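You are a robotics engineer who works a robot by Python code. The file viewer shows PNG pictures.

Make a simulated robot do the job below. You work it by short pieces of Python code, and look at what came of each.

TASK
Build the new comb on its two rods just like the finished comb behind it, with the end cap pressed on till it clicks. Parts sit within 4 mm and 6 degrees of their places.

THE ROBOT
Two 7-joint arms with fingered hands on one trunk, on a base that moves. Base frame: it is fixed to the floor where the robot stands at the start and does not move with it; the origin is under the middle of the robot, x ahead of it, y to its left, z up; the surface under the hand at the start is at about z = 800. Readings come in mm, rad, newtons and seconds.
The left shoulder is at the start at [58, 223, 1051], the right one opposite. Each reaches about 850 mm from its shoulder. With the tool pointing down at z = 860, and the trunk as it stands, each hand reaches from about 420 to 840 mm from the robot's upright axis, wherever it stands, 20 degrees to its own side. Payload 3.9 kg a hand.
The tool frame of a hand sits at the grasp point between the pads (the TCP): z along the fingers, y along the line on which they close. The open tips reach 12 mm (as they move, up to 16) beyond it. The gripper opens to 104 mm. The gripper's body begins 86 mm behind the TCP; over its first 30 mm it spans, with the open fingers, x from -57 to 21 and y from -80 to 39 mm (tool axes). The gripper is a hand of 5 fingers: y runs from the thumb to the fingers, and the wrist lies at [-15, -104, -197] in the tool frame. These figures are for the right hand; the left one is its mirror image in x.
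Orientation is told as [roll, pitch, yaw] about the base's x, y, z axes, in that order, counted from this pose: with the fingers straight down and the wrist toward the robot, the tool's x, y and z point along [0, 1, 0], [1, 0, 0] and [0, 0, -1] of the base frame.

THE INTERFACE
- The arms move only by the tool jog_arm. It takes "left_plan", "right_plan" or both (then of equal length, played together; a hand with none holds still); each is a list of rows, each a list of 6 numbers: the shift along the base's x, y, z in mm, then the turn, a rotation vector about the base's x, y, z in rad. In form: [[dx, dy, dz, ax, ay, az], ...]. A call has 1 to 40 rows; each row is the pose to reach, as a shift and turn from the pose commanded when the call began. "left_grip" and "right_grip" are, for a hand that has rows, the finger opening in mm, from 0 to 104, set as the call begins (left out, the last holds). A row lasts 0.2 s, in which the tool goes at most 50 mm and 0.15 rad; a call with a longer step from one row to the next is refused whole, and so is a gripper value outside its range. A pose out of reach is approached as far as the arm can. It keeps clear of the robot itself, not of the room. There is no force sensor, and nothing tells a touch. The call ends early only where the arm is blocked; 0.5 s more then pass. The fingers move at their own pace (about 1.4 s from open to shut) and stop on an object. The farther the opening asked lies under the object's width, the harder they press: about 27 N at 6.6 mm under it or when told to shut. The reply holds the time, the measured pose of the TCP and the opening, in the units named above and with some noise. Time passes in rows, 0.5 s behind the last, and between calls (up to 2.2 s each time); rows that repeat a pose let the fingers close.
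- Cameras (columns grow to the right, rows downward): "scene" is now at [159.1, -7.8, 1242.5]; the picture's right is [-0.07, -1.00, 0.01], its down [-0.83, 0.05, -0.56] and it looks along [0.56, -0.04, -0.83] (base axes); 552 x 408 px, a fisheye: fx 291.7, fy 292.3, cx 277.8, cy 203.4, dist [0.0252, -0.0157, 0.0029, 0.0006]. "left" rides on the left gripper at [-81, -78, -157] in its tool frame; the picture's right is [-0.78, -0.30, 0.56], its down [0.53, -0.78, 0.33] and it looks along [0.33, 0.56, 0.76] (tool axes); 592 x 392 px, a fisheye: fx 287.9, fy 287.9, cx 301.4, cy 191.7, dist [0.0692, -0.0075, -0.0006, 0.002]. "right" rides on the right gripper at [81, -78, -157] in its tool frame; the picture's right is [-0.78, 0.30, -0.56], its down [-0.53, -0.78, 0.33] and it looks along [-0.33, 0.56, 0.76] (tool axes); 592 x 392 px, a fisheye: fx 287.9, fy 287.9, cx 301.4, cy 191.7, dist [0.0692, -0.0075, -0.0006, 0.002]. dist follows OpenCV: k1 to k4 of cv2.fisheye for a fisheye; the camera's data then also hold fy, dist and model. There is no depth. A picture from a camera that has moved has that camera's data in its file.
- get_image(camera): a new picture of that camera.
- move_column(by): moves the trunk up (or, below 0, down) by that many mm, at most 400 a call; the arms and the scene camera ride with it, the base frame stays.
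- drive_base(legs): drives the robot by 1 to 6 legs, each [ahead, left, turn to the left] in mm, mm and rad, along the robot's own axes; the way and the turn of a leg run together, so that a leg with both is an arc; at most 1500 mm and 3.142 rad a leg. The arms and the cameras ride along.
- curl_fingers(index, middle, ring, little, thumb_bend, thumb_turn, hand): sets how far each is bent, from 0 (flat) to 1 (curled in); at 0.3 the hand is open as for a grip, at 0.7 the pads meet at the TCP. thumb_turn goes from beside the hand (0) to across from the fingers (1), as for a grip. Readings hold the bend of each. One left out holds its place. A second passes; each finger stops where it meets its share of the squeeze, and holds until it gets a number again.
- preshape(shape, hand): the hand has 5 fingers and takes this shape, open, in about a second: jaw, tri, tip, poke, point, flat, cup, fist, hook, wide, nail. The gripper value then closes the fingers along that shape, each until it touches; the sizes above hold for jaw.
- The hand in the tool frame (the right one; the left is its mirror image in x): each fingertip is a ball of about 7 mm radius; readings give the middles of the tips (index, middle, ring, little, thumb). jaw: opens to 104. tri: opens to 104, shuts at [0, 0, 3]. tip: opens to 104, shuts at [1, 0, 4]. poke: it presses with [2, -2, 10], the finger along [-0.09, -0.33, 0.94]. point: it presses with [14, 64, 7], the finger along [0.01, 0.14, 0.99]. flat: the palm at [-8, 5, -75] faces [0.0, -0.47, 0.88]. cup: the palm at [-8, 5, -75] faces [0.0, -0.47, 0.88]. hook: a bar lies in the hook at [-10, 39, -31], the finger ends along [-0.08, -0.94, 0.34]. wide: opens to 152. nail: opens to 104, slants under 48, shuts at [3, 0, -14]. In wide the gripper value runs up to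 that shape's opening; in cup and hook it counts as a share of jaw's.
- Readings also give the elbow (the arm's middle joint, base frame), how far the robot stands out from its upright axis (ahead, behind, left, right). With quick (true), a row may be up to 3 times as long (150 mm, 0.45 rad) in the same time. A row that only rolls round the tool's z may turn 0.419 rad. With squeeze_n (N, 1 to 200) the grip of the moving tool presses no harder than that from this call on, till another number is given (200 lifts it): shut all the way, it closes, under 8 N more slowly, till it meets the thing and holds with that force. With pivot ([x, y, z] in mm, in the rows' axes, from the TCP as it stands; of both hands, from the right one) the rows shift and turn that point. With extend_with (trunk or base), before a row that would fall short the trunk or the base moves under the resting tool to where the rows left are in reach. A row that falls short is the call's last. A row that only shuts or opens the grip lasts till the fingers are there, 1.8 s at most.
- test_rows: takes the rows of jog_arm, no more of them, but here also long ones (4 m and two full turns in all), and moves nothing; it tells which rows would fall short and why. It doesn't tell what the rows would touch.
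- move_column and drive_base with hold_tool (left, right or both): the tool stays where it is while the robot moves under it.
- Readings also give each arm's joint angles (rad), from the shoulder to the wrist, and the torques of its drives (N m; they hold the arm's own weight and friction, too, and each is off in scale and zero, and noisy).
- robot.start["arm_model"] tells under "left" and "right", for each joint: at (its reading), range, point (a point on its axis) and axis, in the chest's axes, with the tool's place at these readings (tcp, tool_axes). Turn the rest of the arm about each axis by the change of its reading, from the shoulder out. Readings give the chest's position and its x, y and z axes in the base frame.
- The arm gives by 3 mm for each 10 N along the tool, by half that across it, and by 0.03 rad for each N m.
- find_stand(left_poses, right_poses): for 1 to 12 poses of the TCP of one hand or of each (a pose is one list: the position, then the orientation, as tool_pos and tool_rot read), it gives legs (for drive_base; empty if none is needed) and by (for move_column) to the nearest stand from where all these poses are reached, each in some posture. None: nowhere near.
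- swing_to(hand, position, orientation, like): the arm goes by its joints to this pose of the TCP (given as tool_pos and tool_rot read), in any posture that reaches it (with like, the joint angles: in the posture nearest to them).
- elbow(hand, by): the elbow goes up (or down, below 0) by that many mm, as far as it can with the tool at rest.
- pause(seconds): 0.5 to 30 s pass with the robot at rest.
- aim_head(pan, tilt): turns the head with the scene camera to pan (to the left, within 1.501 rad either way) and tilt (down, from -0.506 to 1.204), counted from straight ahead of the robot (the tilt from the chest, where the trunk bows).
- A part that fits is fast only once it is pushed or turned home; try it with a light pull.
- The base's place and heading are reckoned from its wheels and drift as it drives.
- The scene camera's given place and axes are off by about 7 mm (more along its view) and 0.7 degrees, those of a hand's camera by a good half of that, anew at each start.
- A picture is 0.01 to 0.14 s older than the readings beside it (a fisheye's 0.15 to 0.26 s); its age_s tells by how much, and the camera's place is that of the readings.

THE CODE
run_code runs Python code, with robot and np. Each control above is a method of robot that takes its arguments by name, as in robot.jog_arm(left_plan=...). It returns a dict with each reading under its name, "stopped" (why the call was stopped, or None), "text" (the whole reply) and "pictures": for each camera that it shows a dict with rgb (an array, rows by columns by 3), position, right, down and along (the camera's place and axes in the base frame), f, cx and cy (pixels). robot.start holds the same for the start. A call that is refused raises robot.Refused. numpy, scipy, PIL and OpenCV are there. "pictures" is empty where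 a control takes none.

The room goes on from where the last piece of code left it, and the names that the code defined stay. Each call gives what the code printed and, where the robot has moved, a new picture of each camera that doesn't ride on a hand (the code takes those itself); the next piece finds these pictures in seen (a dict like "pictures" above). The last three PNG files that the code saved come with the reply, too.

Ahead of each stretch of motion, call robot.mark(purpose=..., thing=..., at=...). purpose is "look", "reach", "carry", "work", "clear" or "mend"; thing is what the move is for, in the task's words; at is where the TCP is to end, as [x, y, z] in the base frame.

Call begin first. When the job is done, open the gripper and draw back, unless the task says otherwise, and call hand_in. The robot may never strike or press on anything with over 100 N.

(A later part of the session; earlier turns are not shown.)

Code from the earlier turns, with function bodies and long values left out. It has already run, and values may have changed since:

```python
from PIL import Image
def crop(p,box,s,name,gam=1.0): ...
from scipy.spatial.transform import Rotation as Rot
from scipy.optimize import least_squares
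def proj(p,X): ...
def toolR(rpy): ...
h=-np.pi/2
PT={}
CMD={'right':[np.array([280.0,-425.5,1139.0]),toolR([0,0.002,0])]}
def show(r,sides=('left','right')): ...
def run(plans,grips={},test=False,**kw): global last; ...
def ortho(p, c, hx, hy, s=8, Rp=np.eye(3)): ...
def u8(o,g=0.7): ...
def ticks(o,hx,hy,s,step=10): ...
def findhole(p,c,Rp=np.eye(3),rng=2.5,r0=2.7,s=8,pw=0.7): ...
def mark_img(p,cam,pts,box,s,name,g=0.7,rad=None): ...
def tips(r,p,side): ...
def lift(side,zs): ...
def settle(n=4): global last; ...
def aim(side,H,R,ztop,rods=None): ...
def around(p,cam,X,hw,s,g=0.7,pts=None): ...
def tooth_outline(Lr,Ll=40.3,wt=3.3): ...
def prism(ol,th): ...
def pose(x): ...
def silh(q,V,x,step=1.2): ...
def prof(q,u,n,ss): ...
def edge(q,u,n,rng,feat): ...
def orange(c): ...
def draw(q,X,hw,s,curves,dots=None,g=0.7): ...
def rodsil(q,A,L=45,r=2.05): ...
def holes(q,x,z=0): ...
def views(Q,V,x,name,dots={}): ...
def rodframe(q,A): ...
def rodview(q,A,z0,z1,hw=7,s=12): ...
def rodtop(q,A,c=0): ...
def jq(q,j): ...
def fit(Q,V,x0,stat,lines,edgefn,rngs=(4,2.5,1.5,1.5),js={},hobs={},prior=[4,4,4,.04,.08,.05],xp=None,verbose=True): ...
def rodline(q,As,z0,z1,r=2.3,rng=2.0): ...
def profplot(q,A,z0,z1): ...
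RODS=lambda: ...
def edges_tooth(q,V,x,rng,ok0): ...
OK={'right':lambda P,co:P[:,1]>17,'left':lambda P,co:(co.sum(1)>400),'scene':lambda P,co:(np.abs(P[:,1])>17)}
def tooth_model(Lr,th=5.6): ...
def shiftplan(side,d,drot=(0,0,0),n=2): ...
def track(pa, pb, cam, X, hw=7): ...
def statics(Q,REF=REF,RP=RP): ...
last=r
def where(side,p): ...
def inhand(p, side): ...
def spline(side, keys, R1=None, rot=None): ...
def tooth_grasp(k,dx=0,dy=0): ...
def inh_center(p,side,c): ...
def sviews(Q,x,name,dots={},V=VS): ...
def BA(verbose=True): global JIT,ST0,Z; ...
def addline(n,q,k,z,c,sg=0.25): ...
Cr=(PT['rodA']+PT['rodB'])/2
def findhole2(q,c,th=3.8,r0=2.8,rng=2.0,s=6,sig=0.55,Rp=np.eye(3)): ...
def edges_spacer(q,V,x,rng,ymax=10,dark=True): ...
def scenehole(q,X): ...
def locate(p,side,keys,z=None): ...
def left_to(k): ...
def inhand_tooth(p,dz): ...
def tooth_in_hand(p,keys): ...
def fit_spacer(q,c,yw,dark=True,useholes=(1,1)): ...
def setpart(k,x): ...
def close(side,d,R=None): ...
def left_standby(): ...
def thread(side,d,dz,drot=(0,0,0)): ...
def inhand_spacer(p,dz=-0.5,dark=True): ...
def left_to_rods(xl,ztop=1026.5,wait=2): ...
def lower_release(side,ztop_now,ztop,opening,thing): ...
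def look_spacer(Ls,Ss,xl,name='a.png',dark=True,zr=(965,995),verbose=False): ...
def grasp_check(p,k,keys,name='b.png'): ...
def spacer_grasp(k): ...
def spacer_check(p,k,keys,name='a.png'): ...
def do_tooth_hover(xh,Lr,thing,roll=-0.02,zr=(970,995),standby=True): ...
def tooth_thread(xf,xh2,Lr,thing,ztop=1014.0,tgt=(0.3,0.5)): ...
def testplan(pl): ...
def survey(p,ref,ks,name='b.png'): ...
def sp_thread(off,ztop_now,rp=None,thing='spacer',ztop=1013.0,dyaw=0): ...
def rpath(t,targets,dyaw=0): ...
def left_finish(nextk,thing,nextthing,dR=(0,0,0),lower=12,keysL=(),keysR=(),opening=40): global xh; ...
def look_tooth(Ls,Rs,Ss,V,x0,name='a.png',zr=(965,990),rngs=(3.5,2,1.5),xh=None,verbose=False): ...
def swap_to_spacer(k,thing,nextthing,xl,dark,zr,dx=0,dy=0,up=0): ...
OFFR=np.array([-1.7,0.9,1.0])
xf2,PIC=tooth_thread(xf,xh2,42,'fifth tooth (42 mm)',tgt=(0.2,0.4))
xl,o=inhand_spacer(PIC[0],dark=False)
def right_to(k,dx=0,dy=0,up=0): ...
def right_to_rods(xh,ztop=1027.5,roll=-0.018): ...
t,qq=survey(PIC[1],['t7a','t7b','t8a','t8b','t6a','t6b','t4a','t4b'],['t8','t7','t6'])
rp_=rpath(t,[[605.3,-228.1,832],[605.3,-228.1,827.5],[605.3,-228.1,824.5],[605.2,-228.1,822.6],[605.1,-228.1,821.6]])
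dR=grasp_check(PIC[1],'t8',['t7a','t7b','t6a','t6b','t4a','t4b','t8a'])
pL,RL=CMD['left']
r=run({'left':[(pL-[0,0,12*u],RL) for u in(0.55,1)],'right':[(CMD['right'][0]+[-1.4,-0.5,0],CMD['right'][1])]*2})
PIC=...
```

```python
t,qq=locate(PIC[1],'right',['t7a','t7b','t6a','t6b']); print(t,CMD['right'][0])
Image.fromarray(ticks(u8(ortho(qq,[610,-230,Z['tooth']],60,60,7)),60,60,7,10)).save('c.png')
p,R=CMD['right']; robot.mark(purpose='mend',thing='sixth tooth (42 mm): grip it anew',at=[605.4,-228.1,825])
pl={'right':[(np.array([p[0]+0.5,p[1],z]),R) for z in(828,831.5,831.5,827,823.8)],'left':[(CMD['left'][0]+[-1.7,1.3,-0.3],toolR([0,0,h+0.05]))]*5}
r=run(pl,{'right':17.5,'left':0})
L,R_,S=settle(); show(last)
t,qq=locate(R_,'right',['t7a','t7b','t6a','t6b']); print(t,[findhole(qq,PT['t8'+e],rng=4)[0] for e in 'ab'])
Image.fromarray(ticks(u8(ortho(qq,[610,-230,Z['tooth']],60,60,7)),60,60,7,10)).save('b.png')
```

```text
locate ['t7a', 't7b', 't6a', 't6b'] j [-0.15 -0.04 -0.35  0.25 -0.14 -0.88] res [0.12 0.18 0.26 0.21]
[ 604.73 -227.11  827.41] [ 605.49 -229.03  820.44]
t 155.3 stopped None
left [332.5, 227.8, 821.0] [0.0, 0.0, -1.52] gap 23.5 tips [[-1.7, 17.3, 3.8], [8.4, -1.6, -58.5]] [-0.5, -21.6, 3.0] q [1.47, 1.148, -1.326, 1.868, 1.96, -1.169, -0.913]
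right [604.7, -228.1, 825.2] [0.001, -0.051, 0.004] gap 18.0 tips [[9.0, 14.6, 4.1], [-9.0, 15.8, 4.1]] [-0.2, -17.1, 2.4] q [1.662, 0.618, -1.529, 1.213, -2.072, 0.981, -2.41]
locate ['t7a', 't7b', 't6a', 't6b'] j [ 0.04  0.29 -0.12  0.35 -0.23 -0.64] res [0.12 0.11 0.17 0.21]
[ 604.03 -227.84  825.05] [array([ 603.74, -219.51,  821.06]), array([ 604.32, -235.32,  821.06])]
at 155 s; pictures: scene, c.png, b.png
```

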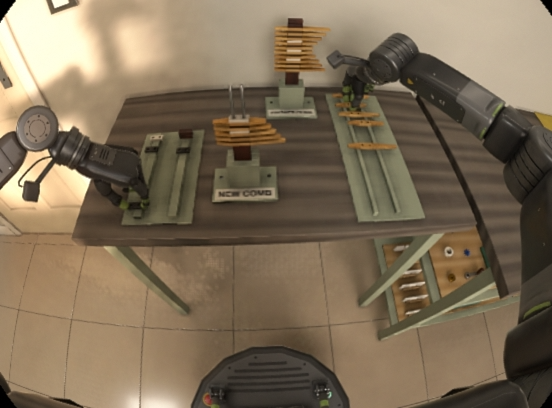

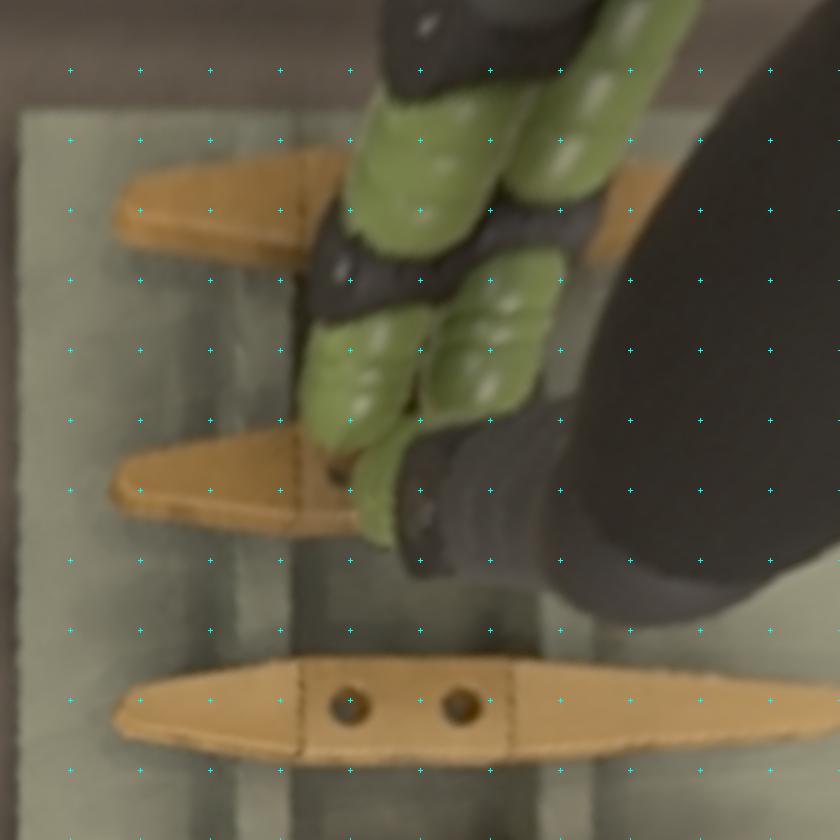

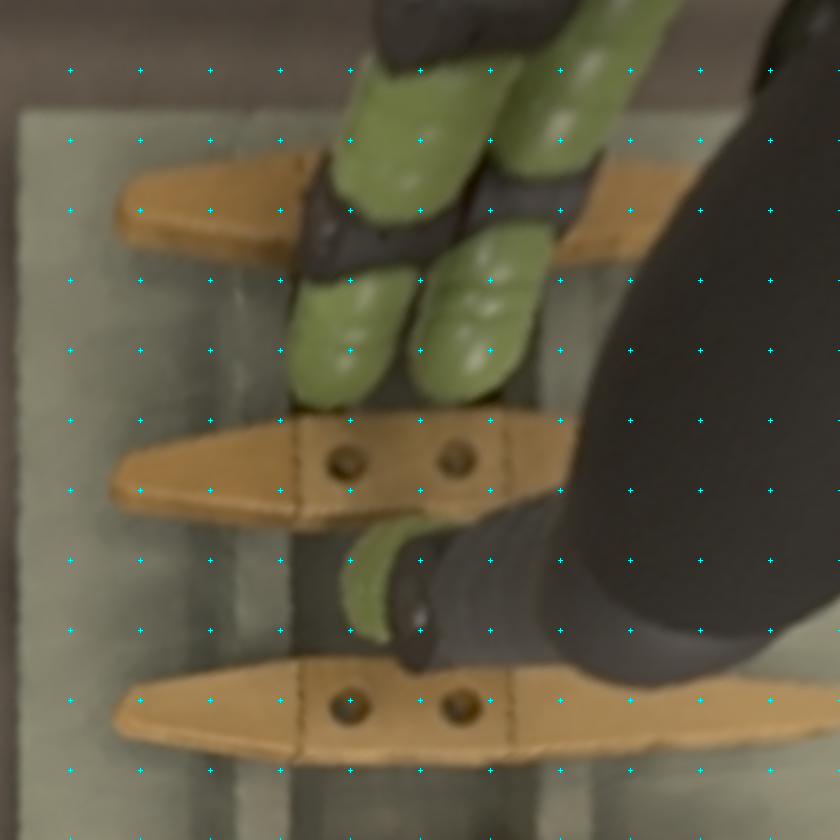

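```python
p,R=CMD['right']; R2=toolR([0,-0.05,0.025])
robot.mark(purpose='mend',thing='sixth tooth (42 mm): make room and grip it anew',at=[605,-227.5,821])
r=run({'right':[(p+[1.6,0,0],R)]*2},{'right':28}); show(r,['right'])
r=run({'right':[(p+[1.0,0.3,0],R2),(p+[0.9,0.3,-1],R2),(p+[0.8,0.3,-3],R2),(p+[0.8,0.3,-4.2],R2)]},{'right':17.5})
L,R_,S=settle(); show(last)
t,qq=locate(R_,'right',['t6a','t6b','t4a','t4b']); print(t,[findhole(qq,PT[k+e],rng=4)[0] for k in('t8','t7') for e in 'ab'])
Image.fromarray(ticks(u8(ortho(qq,[610,-230,Z['tooth']],60,60,7)),60,60,7,10)).save('b.png')
```

```text
t 156.1 stopped None
right [607.1, -227.6, 825.4] [0.001, -0.051, 0.004] gap 27.6 tips [[9.2, 21.3, 4.6], [-8.4, 20.7, 3.4]] [0.1, -22.3, 3.6] q [1.662, 0.613, -1.527, 1.201, -2.068, 0.977, -2.419]
t 157.9 stopped None
left [332.1, 228.0, 820.9] [0.0, -0.002, -1.52] gap 22.6 tips [[-1.5, 18.2, 4.3], [8.4, -1.6, -58.5]] [-1.0, -21.1, 2.8] q [1.47, 1.147, -1.326, 1.864, 1.96, -1.171, -0.913]
right [606.6, -227.8, 823.7] [0.006, -0.055, 0.024] gap 15.6 tips [[8.3, 14.6, 4.3], [-7.7, 16.3, 3.8]] [0.0, -17.0, 3.5] q [1.656, 0.616, -1.525, 1.201, -2.059, 0.963, -2.44]
locate ['t6a', 't6b'] j [ 0.35  0.36 -0.13  0.27 -0.19 -0.08] res [0.24 0.22]
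[ 605.1  -226.94  824.62] [array([ 604.4 , -219.21,  821.06]), array([ 605.47, -235.18,  821.06]), array([ 568.34, -219.85,  821.06]), array([ 568.53, -235.83,  821.06])]
at 158 s; pictures: scene, b.png
```

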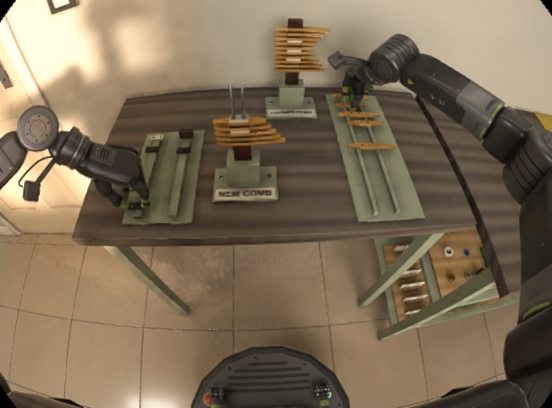

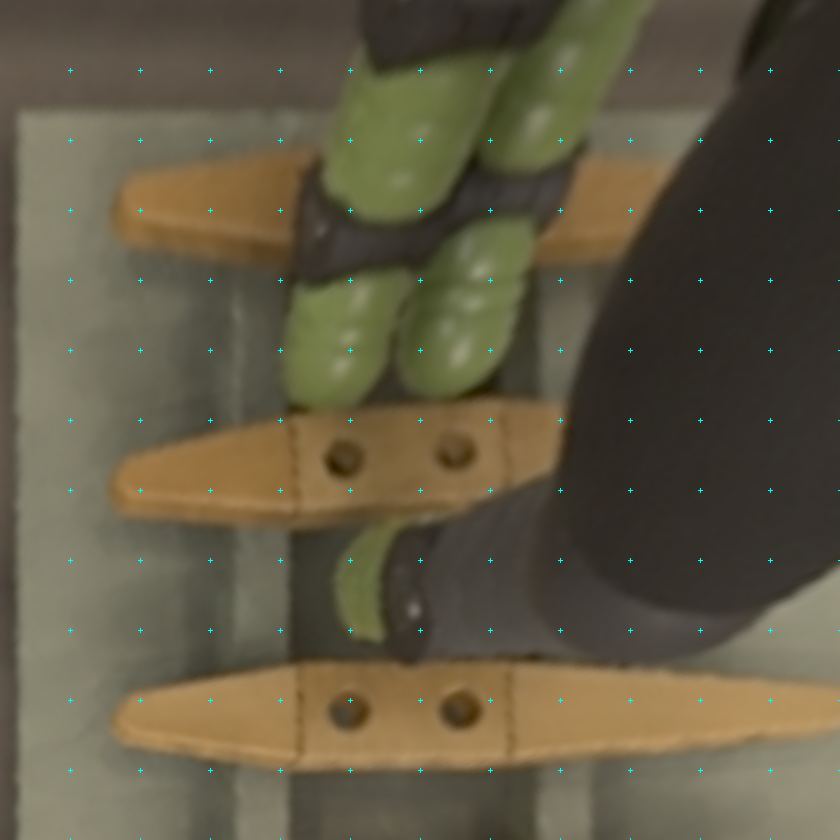

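```python
p,R=CMD['right']; R2=toolR([0,-0.05,0.05])
robot.mark(purpose='mend',thing='sixth tooth (42 mm): fingers off the rail',at=[605,-231,821])
r=run({'right':[(p+[0,-1,4.5],R),(p+[0,-4,4],R2),(p+[0,-4,0.4],R2)]})
L,R_,S=settle(); show(last)
t,qq=locate(R_,'right',['t6a','t6b','t4a','t4b']); print(t,CMD['right'][0],[findhole(qq,PT[k+e],rng=4)[0] for k in('t8','t7') for e in 'ab'])
Image.fromarray(ticks(u8(ortho(qq,[610,-230,Z['tooth']],60,60,7)),60,60,7,10)).save('b.png')
```

```text
t 159.6 stopped None
left [332.5, 227.8, 821.0] [0.0, 0.0, -1.52] gap 22.6 tips [[-1.5, 18.2, 4.3], [8.4, -1.6, -58.5]] [-1.0, -21.1, 2.8] q [1.47, 1.148, -1.326, 1.868, 1.96, -1.169, -0.913]
right [605.8, -229.8, 820.2] [0.003, -0.052, 0.051] gap 15.5 tips [[8.4, 16.2, 4.2], [-7.7, 16.3, 3.8]] [0.0, -17.0, 3.5] q [1.651, 0.627, -1.522, 1.197, -2.037, 0.948, -2.485]
locate ['t6a', 't6b'] j [-0.01  0.34 -0.26  0.33  0.03 -0.16] res [0.16 0.17]
[ 605.22 -231.46  820.96] [ 606.79 -232.73  820.  ] [array([ 604.42, -219.45,  821.06]), array([ 605.44, -235.21,  821.06]), array([ 568.24, -219.92,  821.06]), array([ 568.48, -235.97,  821.06])]
at 160 s; pictures: scene, b.png
```

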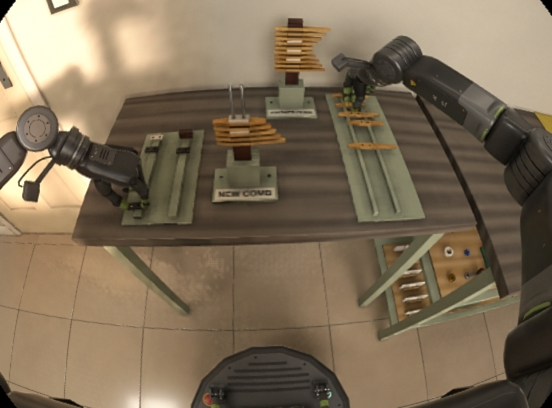

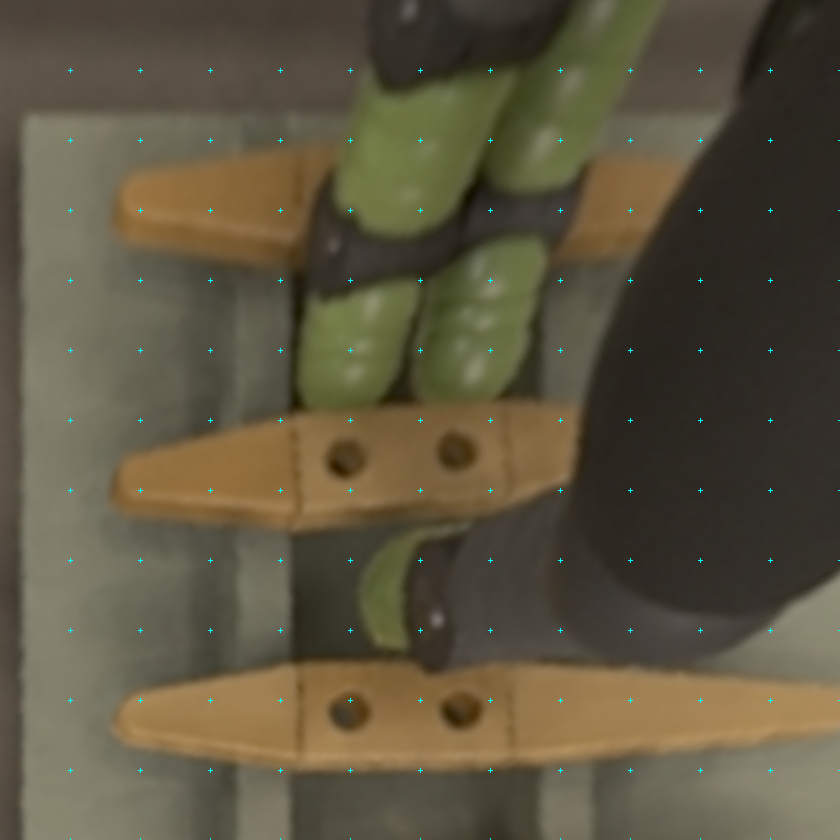

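```python
def inhand_tooth(p,dz,y0=0,x0=-0.5):
    q=inhand(p,'right'); hh=[findhole(q,np.array([x0,e+y0,dz]),rng=3)[0] for e in(8,-8)]
    V=tooth_model(58); x=np.r_[(hh[0]+hh[1])/2,0.01,0,np.arctan2(hh[1][0]-hh[0][0],16)]
    for rng in(3,1.5):
        P,u,n=edges_tooth(q,V,x,rng,OK['right'])
        def f(v):
            t,R=pose([v[0],v[1],dz,0.01,0,v[2]]); return np.r_[((proj(q,t+P@R.T)-u)*n).sum(1)/1.0,((t+R@[0,8,0]-hh[0])[:2])/0.15,((t+R@[0,-8,0]-hh[1])[:2])/0.3]
        v=least_squares(f,x[[0,1,5]],loss='soft_l1').x; x=np.r_[v[:2],dz,0.01,0,v[2]]
    print('in hand',x[:3],np.degrees(x[5]).round(2),'holes',hh,len(P)); return x
def tooth_in_hand(p,keys,y0=None):
    t,qq=locate(p,'right',keys); return inhand_tooth(p,Z['tooth']-t[2],Y0 if y0 is None else y0)
def do_tooth_hover(xh,Lr,thing,roll=-0.02,zr=(970,995),standby=True):
    pr,g=right_to_rods(xh,roll=roll); pl={'right':pr}
    if standby: pl['left']=left_standby()
    testplan(pl); robot.mark(purpose='carry',thing=thing,at=[float(v) for v in g]); r=run(pl)
    L,R,S=settle(); show(last); where('right',R)
    xh2=inhand_tooth(R,xh[2],xh[1],xh[0]); xf,Qf=look_tooth(L,R,S,tooth_model(Lr),np.r_[Cr[:2],1027.5,0,0,0],xh=xh2,zr=zr)
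    return xf,xh2,(L,R,S)
PT['t7a']=np.array([568.3,-219.95,Z['tooth']]); PT['t7b']=np.array([568.5,-235.95,Z['tooth']])
robot.mark(purpose='reach',thing='sixth tooth (42 mm)',at=[605.2,-231.3,821])
r=close('right',np.zeros(3)); L,R_,S=settle(); show(last,['right']); Y0=4
xh=tooth_in_hand(R_,['t6a','t6b','t7a','t7b'])
crop(R_,(220,170,380,302),6,'b.png',0.7);
```

```text
t 161.4 stopped None
right [605.8, -229.8, 820.2] [0.003, -0.052, 0.051] gap 7.1 tips [[9.4, 10.4, 4.3], [-8.0, 11.8, 3.4]] [-2.0, -12.1, 3.1] q [1.651, 0.627, -1.522, 1.196, -2.037, 0.948, -2.485]
locate ['t6a', 't6b', 't7a', 't7b'] j [ 0.06  0.36 -0.25  0.35 -0.01 -0.15] res [0.14 0.16 0.05 0.04]
in hand [-1.07  3.83  0.19] 3.92 holes [array([-1.62, 11.7 ,  0.19]), array([-0.6 , -4.16,  0.19])] 69
at 161 s; pictures: scene, b.png
```

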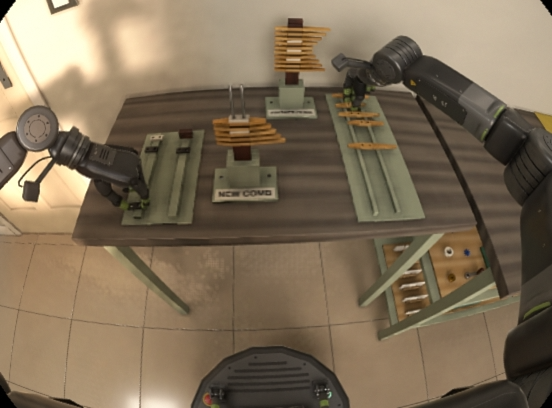

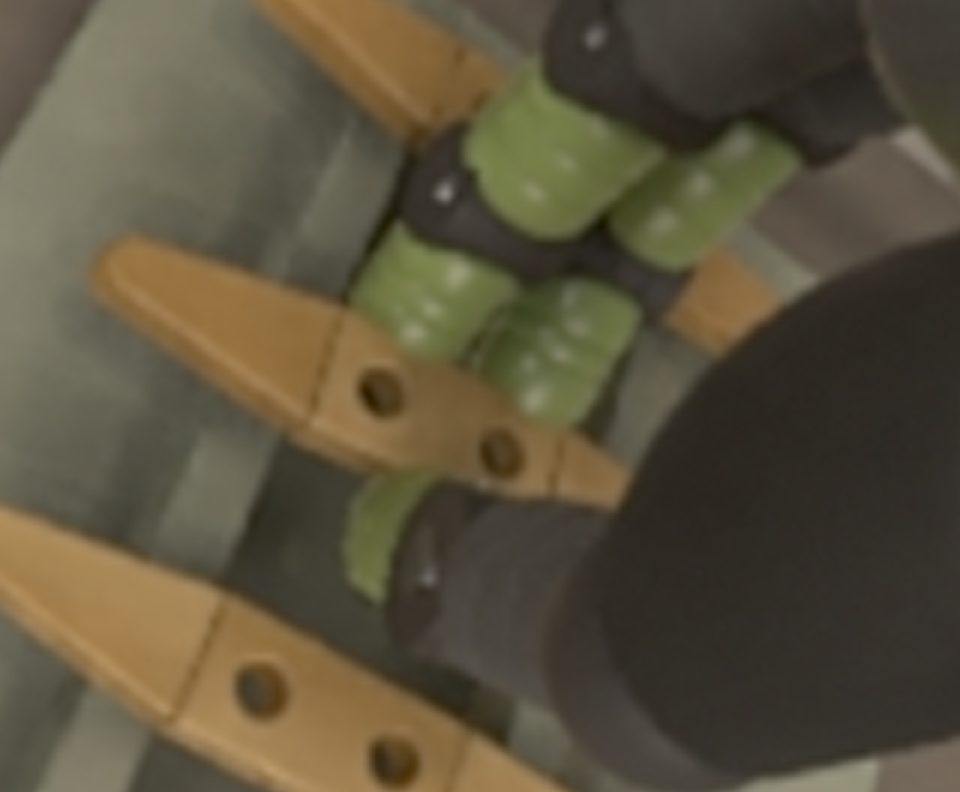

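```python
_rtr=right_to_rods
def right_to_rods(xh,ztop=1027.5,roll=-0.018):
    x=xh.copy(); x[:3]=Rot.from_rotvec([0,0,-xh[5]]).as_matrix()@xh[:3]; return _rtr(x,ztop,roll)
OFFR=np.array([-1.0,1.1,1.0])
xf,xh2,PIC=do_tooth_hover(xh,42,'sixth tooth (42 mm)',roll=0.0,zr=(988,1000))
```

```text
t 166.0 stopped None
left [363.1, 157.2, 896.5] [-0.003, -0.002, -1.568] gap 23.1 tips [[-1.5, 18.2, 4.3], [8.4, -1.6, -58.5]] [-1.0, -21.1, 2.8] q [1.656, 0.911, -1.314, 1.765, 1.986, -1.279, -0.744]
right [390.5, 21.5, 1027.5] [0.002, -0.05, -0.065] gap 7.1 tips [[9.1, 10.7, 4.3], [-8.0, 10.5, 4.9]] [1.4, -12.0, 3.1] q [2.112, 0.25, -1.438, 1.747, -1.878, 1.712, -1.628]
right cmd [ 390.61   19.93 1026.31] cam-cmd [-1.92  2.18  1.  ]
in hand [-1.06  4.72  0.19] -0.21 holes [array([-1.18, 12.49,  0.19]), array([-0.91, -3.38,  0.19])] 69
rod lines -0.57 -0.45 statics {'right': 6, 'left': 6, 'scene': 6}
part [ 388.43   27.27 1027.89] off [-0.38  2.35] deg [-0.51  0.24 -4.47] sd [0.33 0.34 0.3 ] [0.3  0.94 0.38]
at 166 s; pictures: scene, a.png
```

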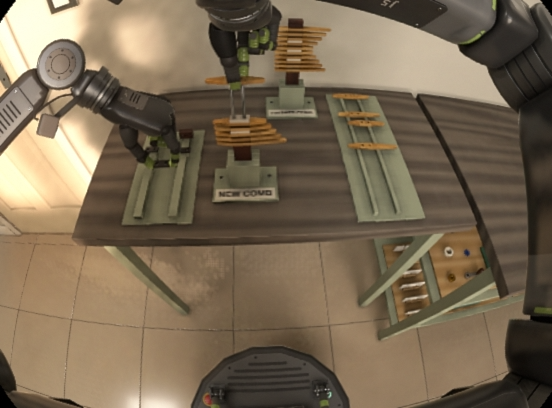

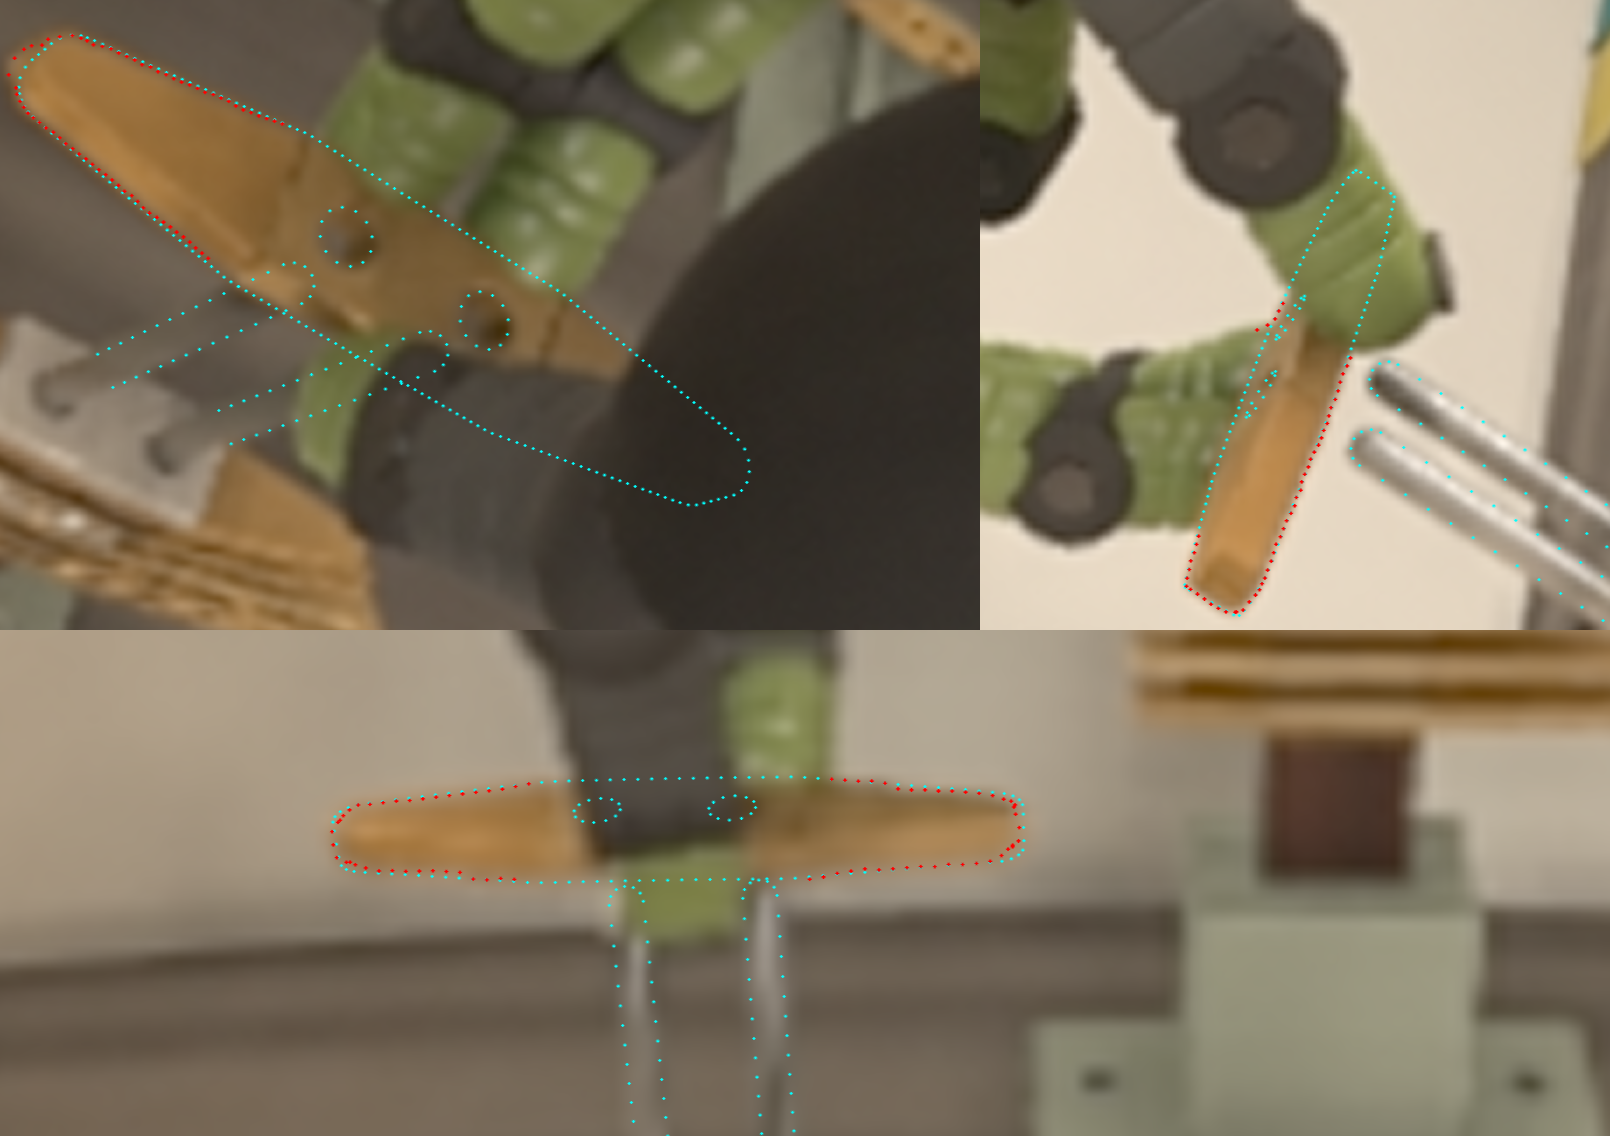

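```python
def tooth_thread(xf,xh2,Lr,thing,ztop=1014.0,tgt=(0.2,0.4),zr=(980,992)):
    d=np.array(tgt)-(xf[:2]-Cr[:2]); dz=xf[2]-ztop; dr=np.array([-np.degrees(xf[3])*0.7,0,(-0.8-np.degrees(xf[5]))*0.9]); dr[np.abs(dr)<0.4]=0
    d=d-np.cross(np.radians(dr),xh2[:3])[:2]
    pl={'right':thread('right',d,dz,dr)}; robot.mark(purpose='carry',thing=thing,at=[float(v) for v in pl['right'][-1][0]]); r=run(pl)
    L,R,S=settle(); show(last,['right'])
    x,_=look_tooth(L,R,S,tooth_model(Lr),np.r_[Cr[:2]+tgt,ztop,xf[3:]+np.radians(dr)],zr=zr,xh=xh2); return x,(L,R,S)
xf2,PIC=tooth_thread(xf,xh2,42,'sixth tooth (42 mm)')
xl,o=inhand_spacer(PIC[0],dark=True); Image.fromarray(o).save('c.png')
```

```text
t 168.0 stopped None
right [391.1, 20.3, 1013.4] [0.002, -0.05, -0.016] gap 7.0 tips [[9.1, 10.7, 4.3], [-9.2, 12.2, 3.0]] [-0.7, -12.4, 2.6] q [2.084, 0.276, -1.447, 1.784, -1.901, 1.669, -1.658]
rod lines -1.23 -0.15 statics {'right': 6, 'left': 6, 'scene': 6}
part [ 389.34   24.17 1013.49] off [ 0.53 -0.75] deg [0.97 0.95 0.57] sd [0.48 0.31 0.39] [0.49 1.38 0.64]
spacer in hand [-1.62  2.22 -0.5 ] -0.1 guess y 2.05
at 168 s; pictures: scene, a.png, c.png
```

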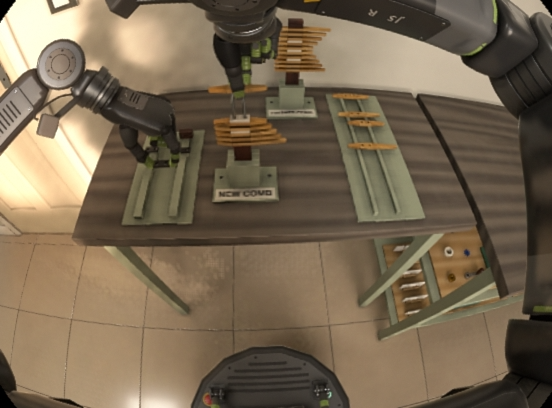

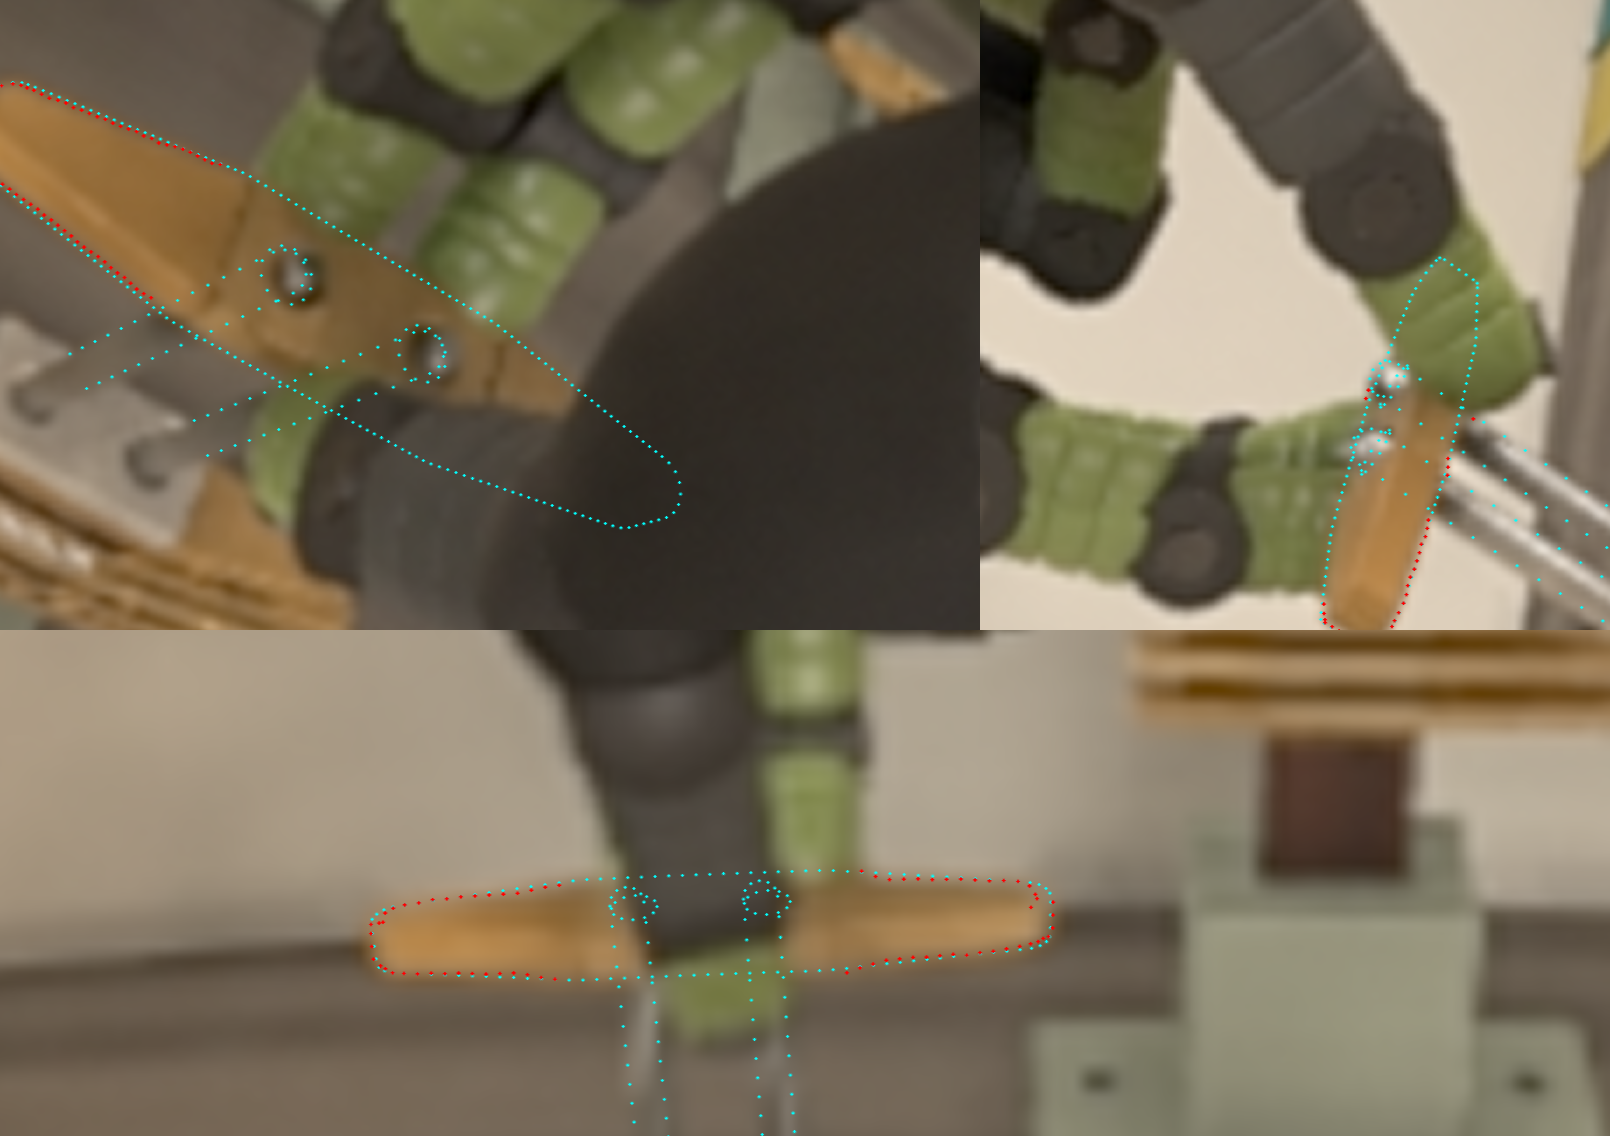

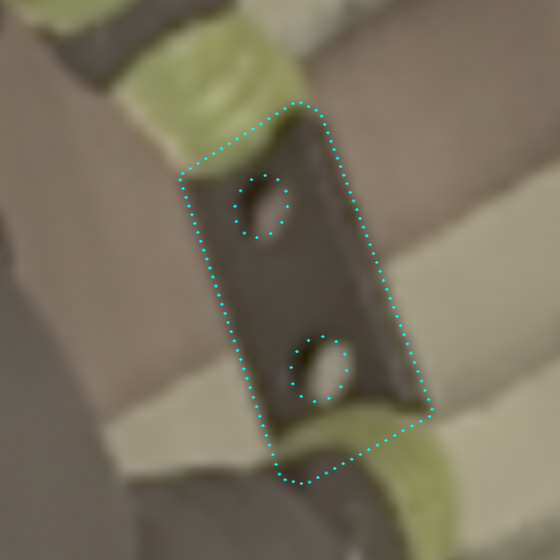

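```python
r=lower_release('right',xf2[2],975,18,'sixth tooth (42 mm)'); show(r,['right'])
xs,PIC=swap_to_spacer('t6','fourth dark spacer','seventh tooth',xl,True,(985,1000),0,8.5,22)
t,qq=survey(PIC[1],['t7a','t7b','t4a','t4b','t9a','t9b'],['t6','t7'])
```

```text
t 170.5 stopped None
right [390.7, 20.2, 975.3] [0.002, -0.05, -0.016] gap 19.4 tips [[8.9, 15.0, 3.6], [-8.8, 17.0, 3.9]] [-0.2, -16.0, 1.5] q [2.026, 0.283, -1.497, 1.836, -1.965, 1.635, -1.604]
t 175.9 stopped None
left [391.9, 22.2, 1027.4] [-0.003, -0.001, -1.568] gap 22.8 tips [[-1.1, 17.2, 4.3], [8.4, -1.6, -58.5]] [0.8, -22.2, 3.4] q [1.92, 0.478, -1.283, 1.456, 2.021, -1.391, -0.508]
right [537.1, -235.3, 844.5] [0.004, -0.05, -0.016] gap 19.9 tips [[8.9, 15.0, 3.6], [-8.8, 17.0, 3.9]] [0.1, -17.4, 1.8] q [1.684, 0.801, -1.531, 1.574, -2.143, 1.1, -2.225]
left cmd [ 391.73   23.1  1027.4 ] cam-cmd [-1.24 -1.53  0.15]
right cmd [ 538.52 -236.38  842.3 ] cam-cmd [-2.17  2.06  1.9 ]
spacer in hand [-1.42  2.57 -0.5 ] -0.84 guess y 3.1
rod line -1.07 statics {'left': 9, 'scene': 8}
part [ 388.96   25.54 1026.99] off [0.15 0.62] deg [ 0.16 -0.86 -0.56] sd [0.51 0.52 0.5 ] [1.28 1.79 0.85]
J [ 0.48  0.96 -0.84  0.48  0.63 -0.48]
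locate ['t7a', 't4a', 't4b', 't9a', 't9b'] j [ 0.72 -0.8  -0.75 -0.22  0.11 -2.28] res [0.26 0.18 0.17 0.19 0.2 ]
t6 was [ 537.52 -244.58  821.06] holes [(array([ 537.33, -236.64]), np.float64(0.52)), (array([ 538.77, -253.3 ]), np.float64(0.28))]
t7 was [ 568.4  -227.95  821.06] holes [(array([ 568.08, -219.95]), np.float64(0.52)), (array([ 564.54, -235.99]), np.float64(0.16))]
TCP [ 536.88 -235.33  843.45]
at 176 s; pictures: scene, a.png, c.png, b.png
```

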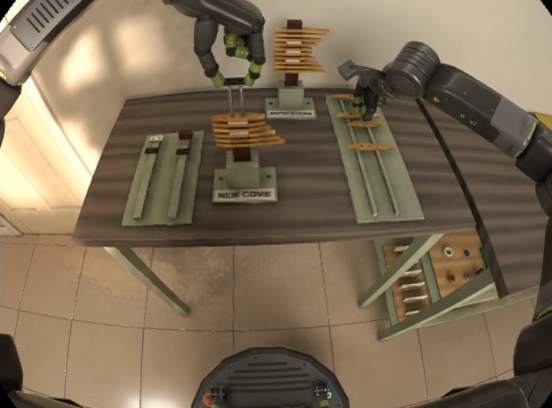

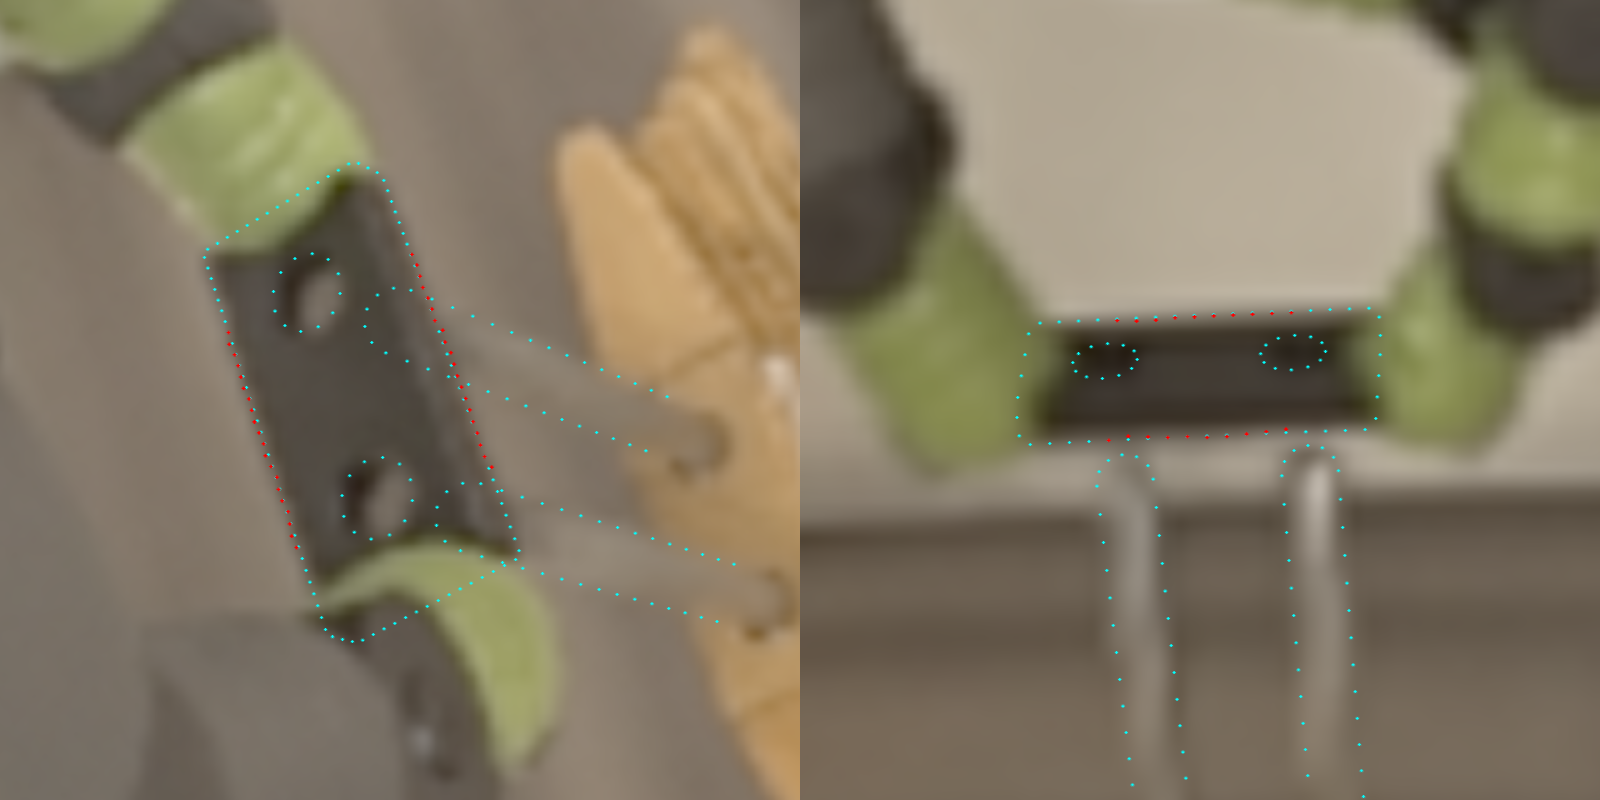

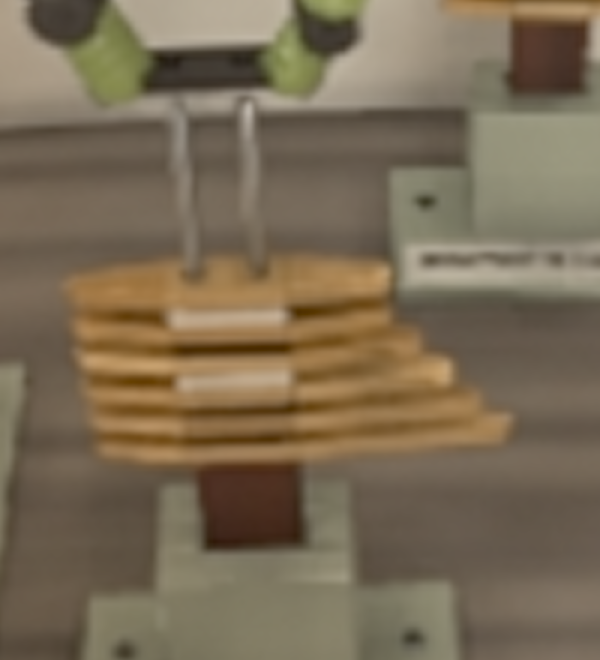

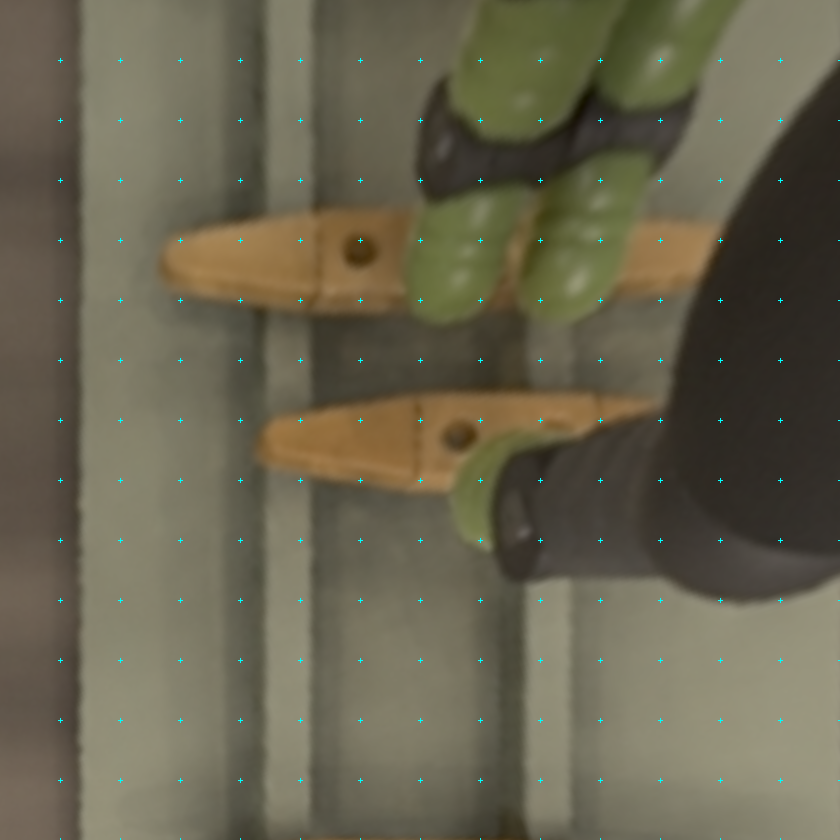

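```python
rp=rpath(t,[[537.3,-234.8,838],[537.4,-234.6,831],[537.4,-234.6,825.5],[537.4,-234.6,822],[537.4,-234.6,820.9]])
PIC=sp_thread([0.15,0.62],xs[2],rp,'fourth dark spacer')
dR=grasp_check(PIC[1],'t6',['t7a','t4a','t4b','t9a','t9b']); print(dR)
```

```text
t 177.8 stopped None
left [391.0, 22.6, 1013.7] [-0.001, -0.002, -1.568] gap 22.9 tips [[-1.2, 17.5, 4.0], [8.4, -1.6, -58.5]] [-1.2, -21.5, 3.5] q [1.894, 0.489, -1.288, 1.478, 2.004, -1.37, -0.51]
right [538.3, -233.5, 822.7] [0.004, -0.05, -0.016] gap 19.9 tips [[8.9, 15.0, 3.6], [-8.8, 17.0, 3.9]] [0.1, -17.4, 1.8] q [1.646, 0.796, -1.543, 1.566, -2.18, 1.065, -2.203]
locate ['t7a', 't4a', 't4b', 't9a', 't9b'] j [-0.9   0.2  -0.57  0.07 -0.68 -1.07] res [3.4  0.12 0.11 0.24 0.3 ]
TCP [ 537.69 -234.9   821.13] tooth [ 537.07 -244.45  821.06] was [ 537.52 -244.58  821.06] yaw [-0.66 -0.51]
[-0.32 -9.55  0.04]
at 178 s; pictures: scene, a.png, b.png
```

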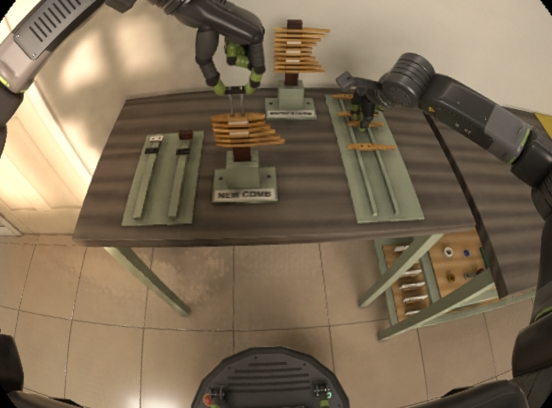

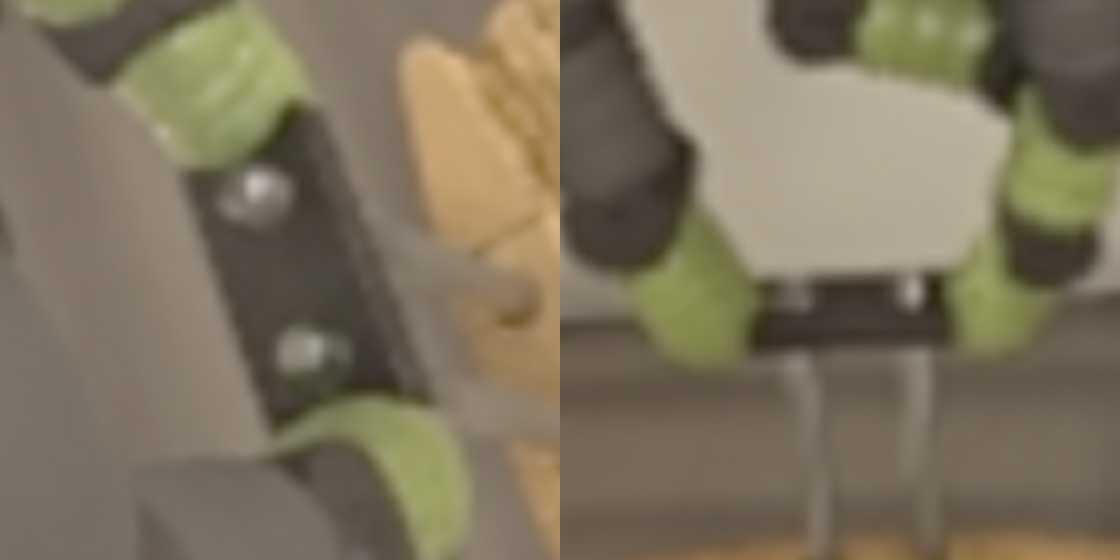

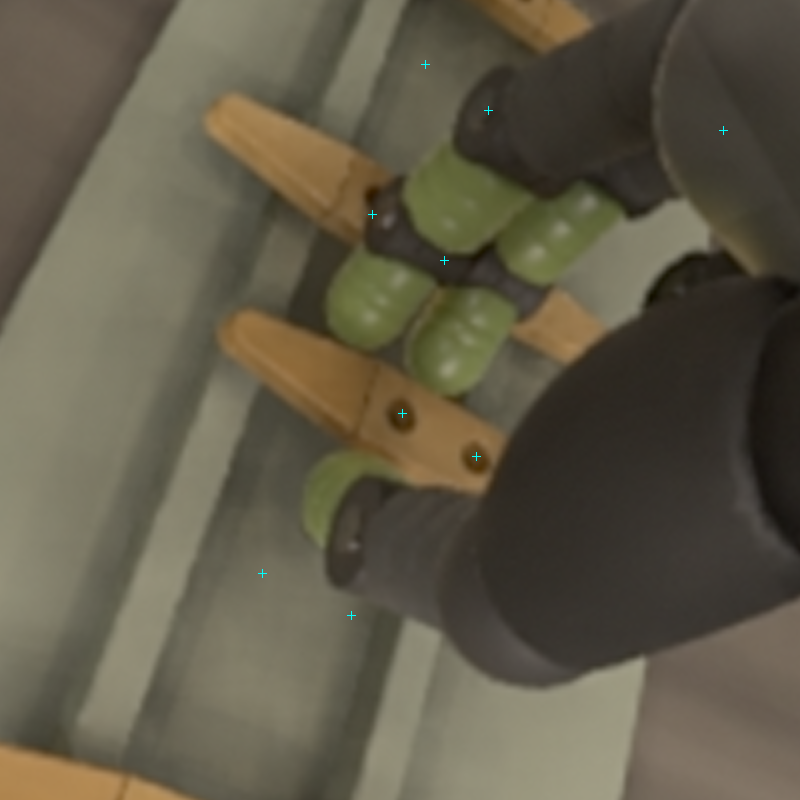

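```python
Y0=-9.6
dL,yw,PIC=left_finish('A4','fourth dark spacer','third white spacer',np.array([-0.3,0,0]),lower=14,keysL=['A3a','A3b','B3a','B3b'],keysR=['t4a','t4b','t9a','t9b'])
```

```text
t 180.4 stopped None
left [391.4, 22.1, 1000.0] [-0.001, -0.001, -1.568] gap 41.7 tips [[-0.2, 27.7, 4.5], [8.6, -4.3, -47.4]] [-1.0, -27.4, 3.4] q [1.869, 0.496, -1.293, 1.497, 1.986, -1.349, -0.511]
right [538.5, -234.5, 821.7] [0.002, -0.05, -0.016] gap 10.3 tips [[9.1, 11.4, 3.8], [-9.2, 10.5, 4.3]] [0.0, -12.9, 2.5] q [1.644, 0.796, -1.543, 1.566, -2.18, 1.063, -2.204]
t 184.8 stopped None
left [510.3, 225.8, 820.9] [-0.001, 0.002, -1.56] gap 41.7 tips [[-1.3, 27.6, 3.4], [8.6, -4.3, -47.4]] [-1.0, -27.4, 3.4] q [1.583, 0.609, -1.326, 0.911, 1.995, -1.431, -1.311]
right [538.5, -234.0, 821.8] [0.002, -0.05, -0.016] gap 10.4 tips [[9.3, 9.4, 3.7], [-8.0, 10.1, 4.2]] [-0.8, -12.9, 2.3] q [1.662, 0.798, -1.566, 1.567, -2.173, 1.054, -2.196]
left cmd [509.78 224.32 820.9 ] cam-cmd [-0.13 -0.62 -0.88]
locate ['A3a', 'A3b', 'B3a', 'B3b'] j [-0.39  0.41  0.26 -0.5   0.27  1.64] res [0.37 0.55 0.27 0.18]
TCP [509.34 224.17 820.3 ] spacer [508.61 224.35 820.  ] was [508.78 224.02 820.  ] yaw [0.52 0.18]
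dL [-0.53  0.18  0.1 ]
locate ['t4a', 't4b', 't9a', 't9b'] j [-0.67  0.7  -0.65  0.41 -0.13 -2.54] res [0.16 0.05 0.1  0.17]
in hand [ -0.41 -10.77   0.34] 4.03 holes [array([-1.9 , -2.71,  0.34]), array([  2.4 , -19.24,   0.34])] 15
at 185 s; pictures: scene, a.png, c.png
```

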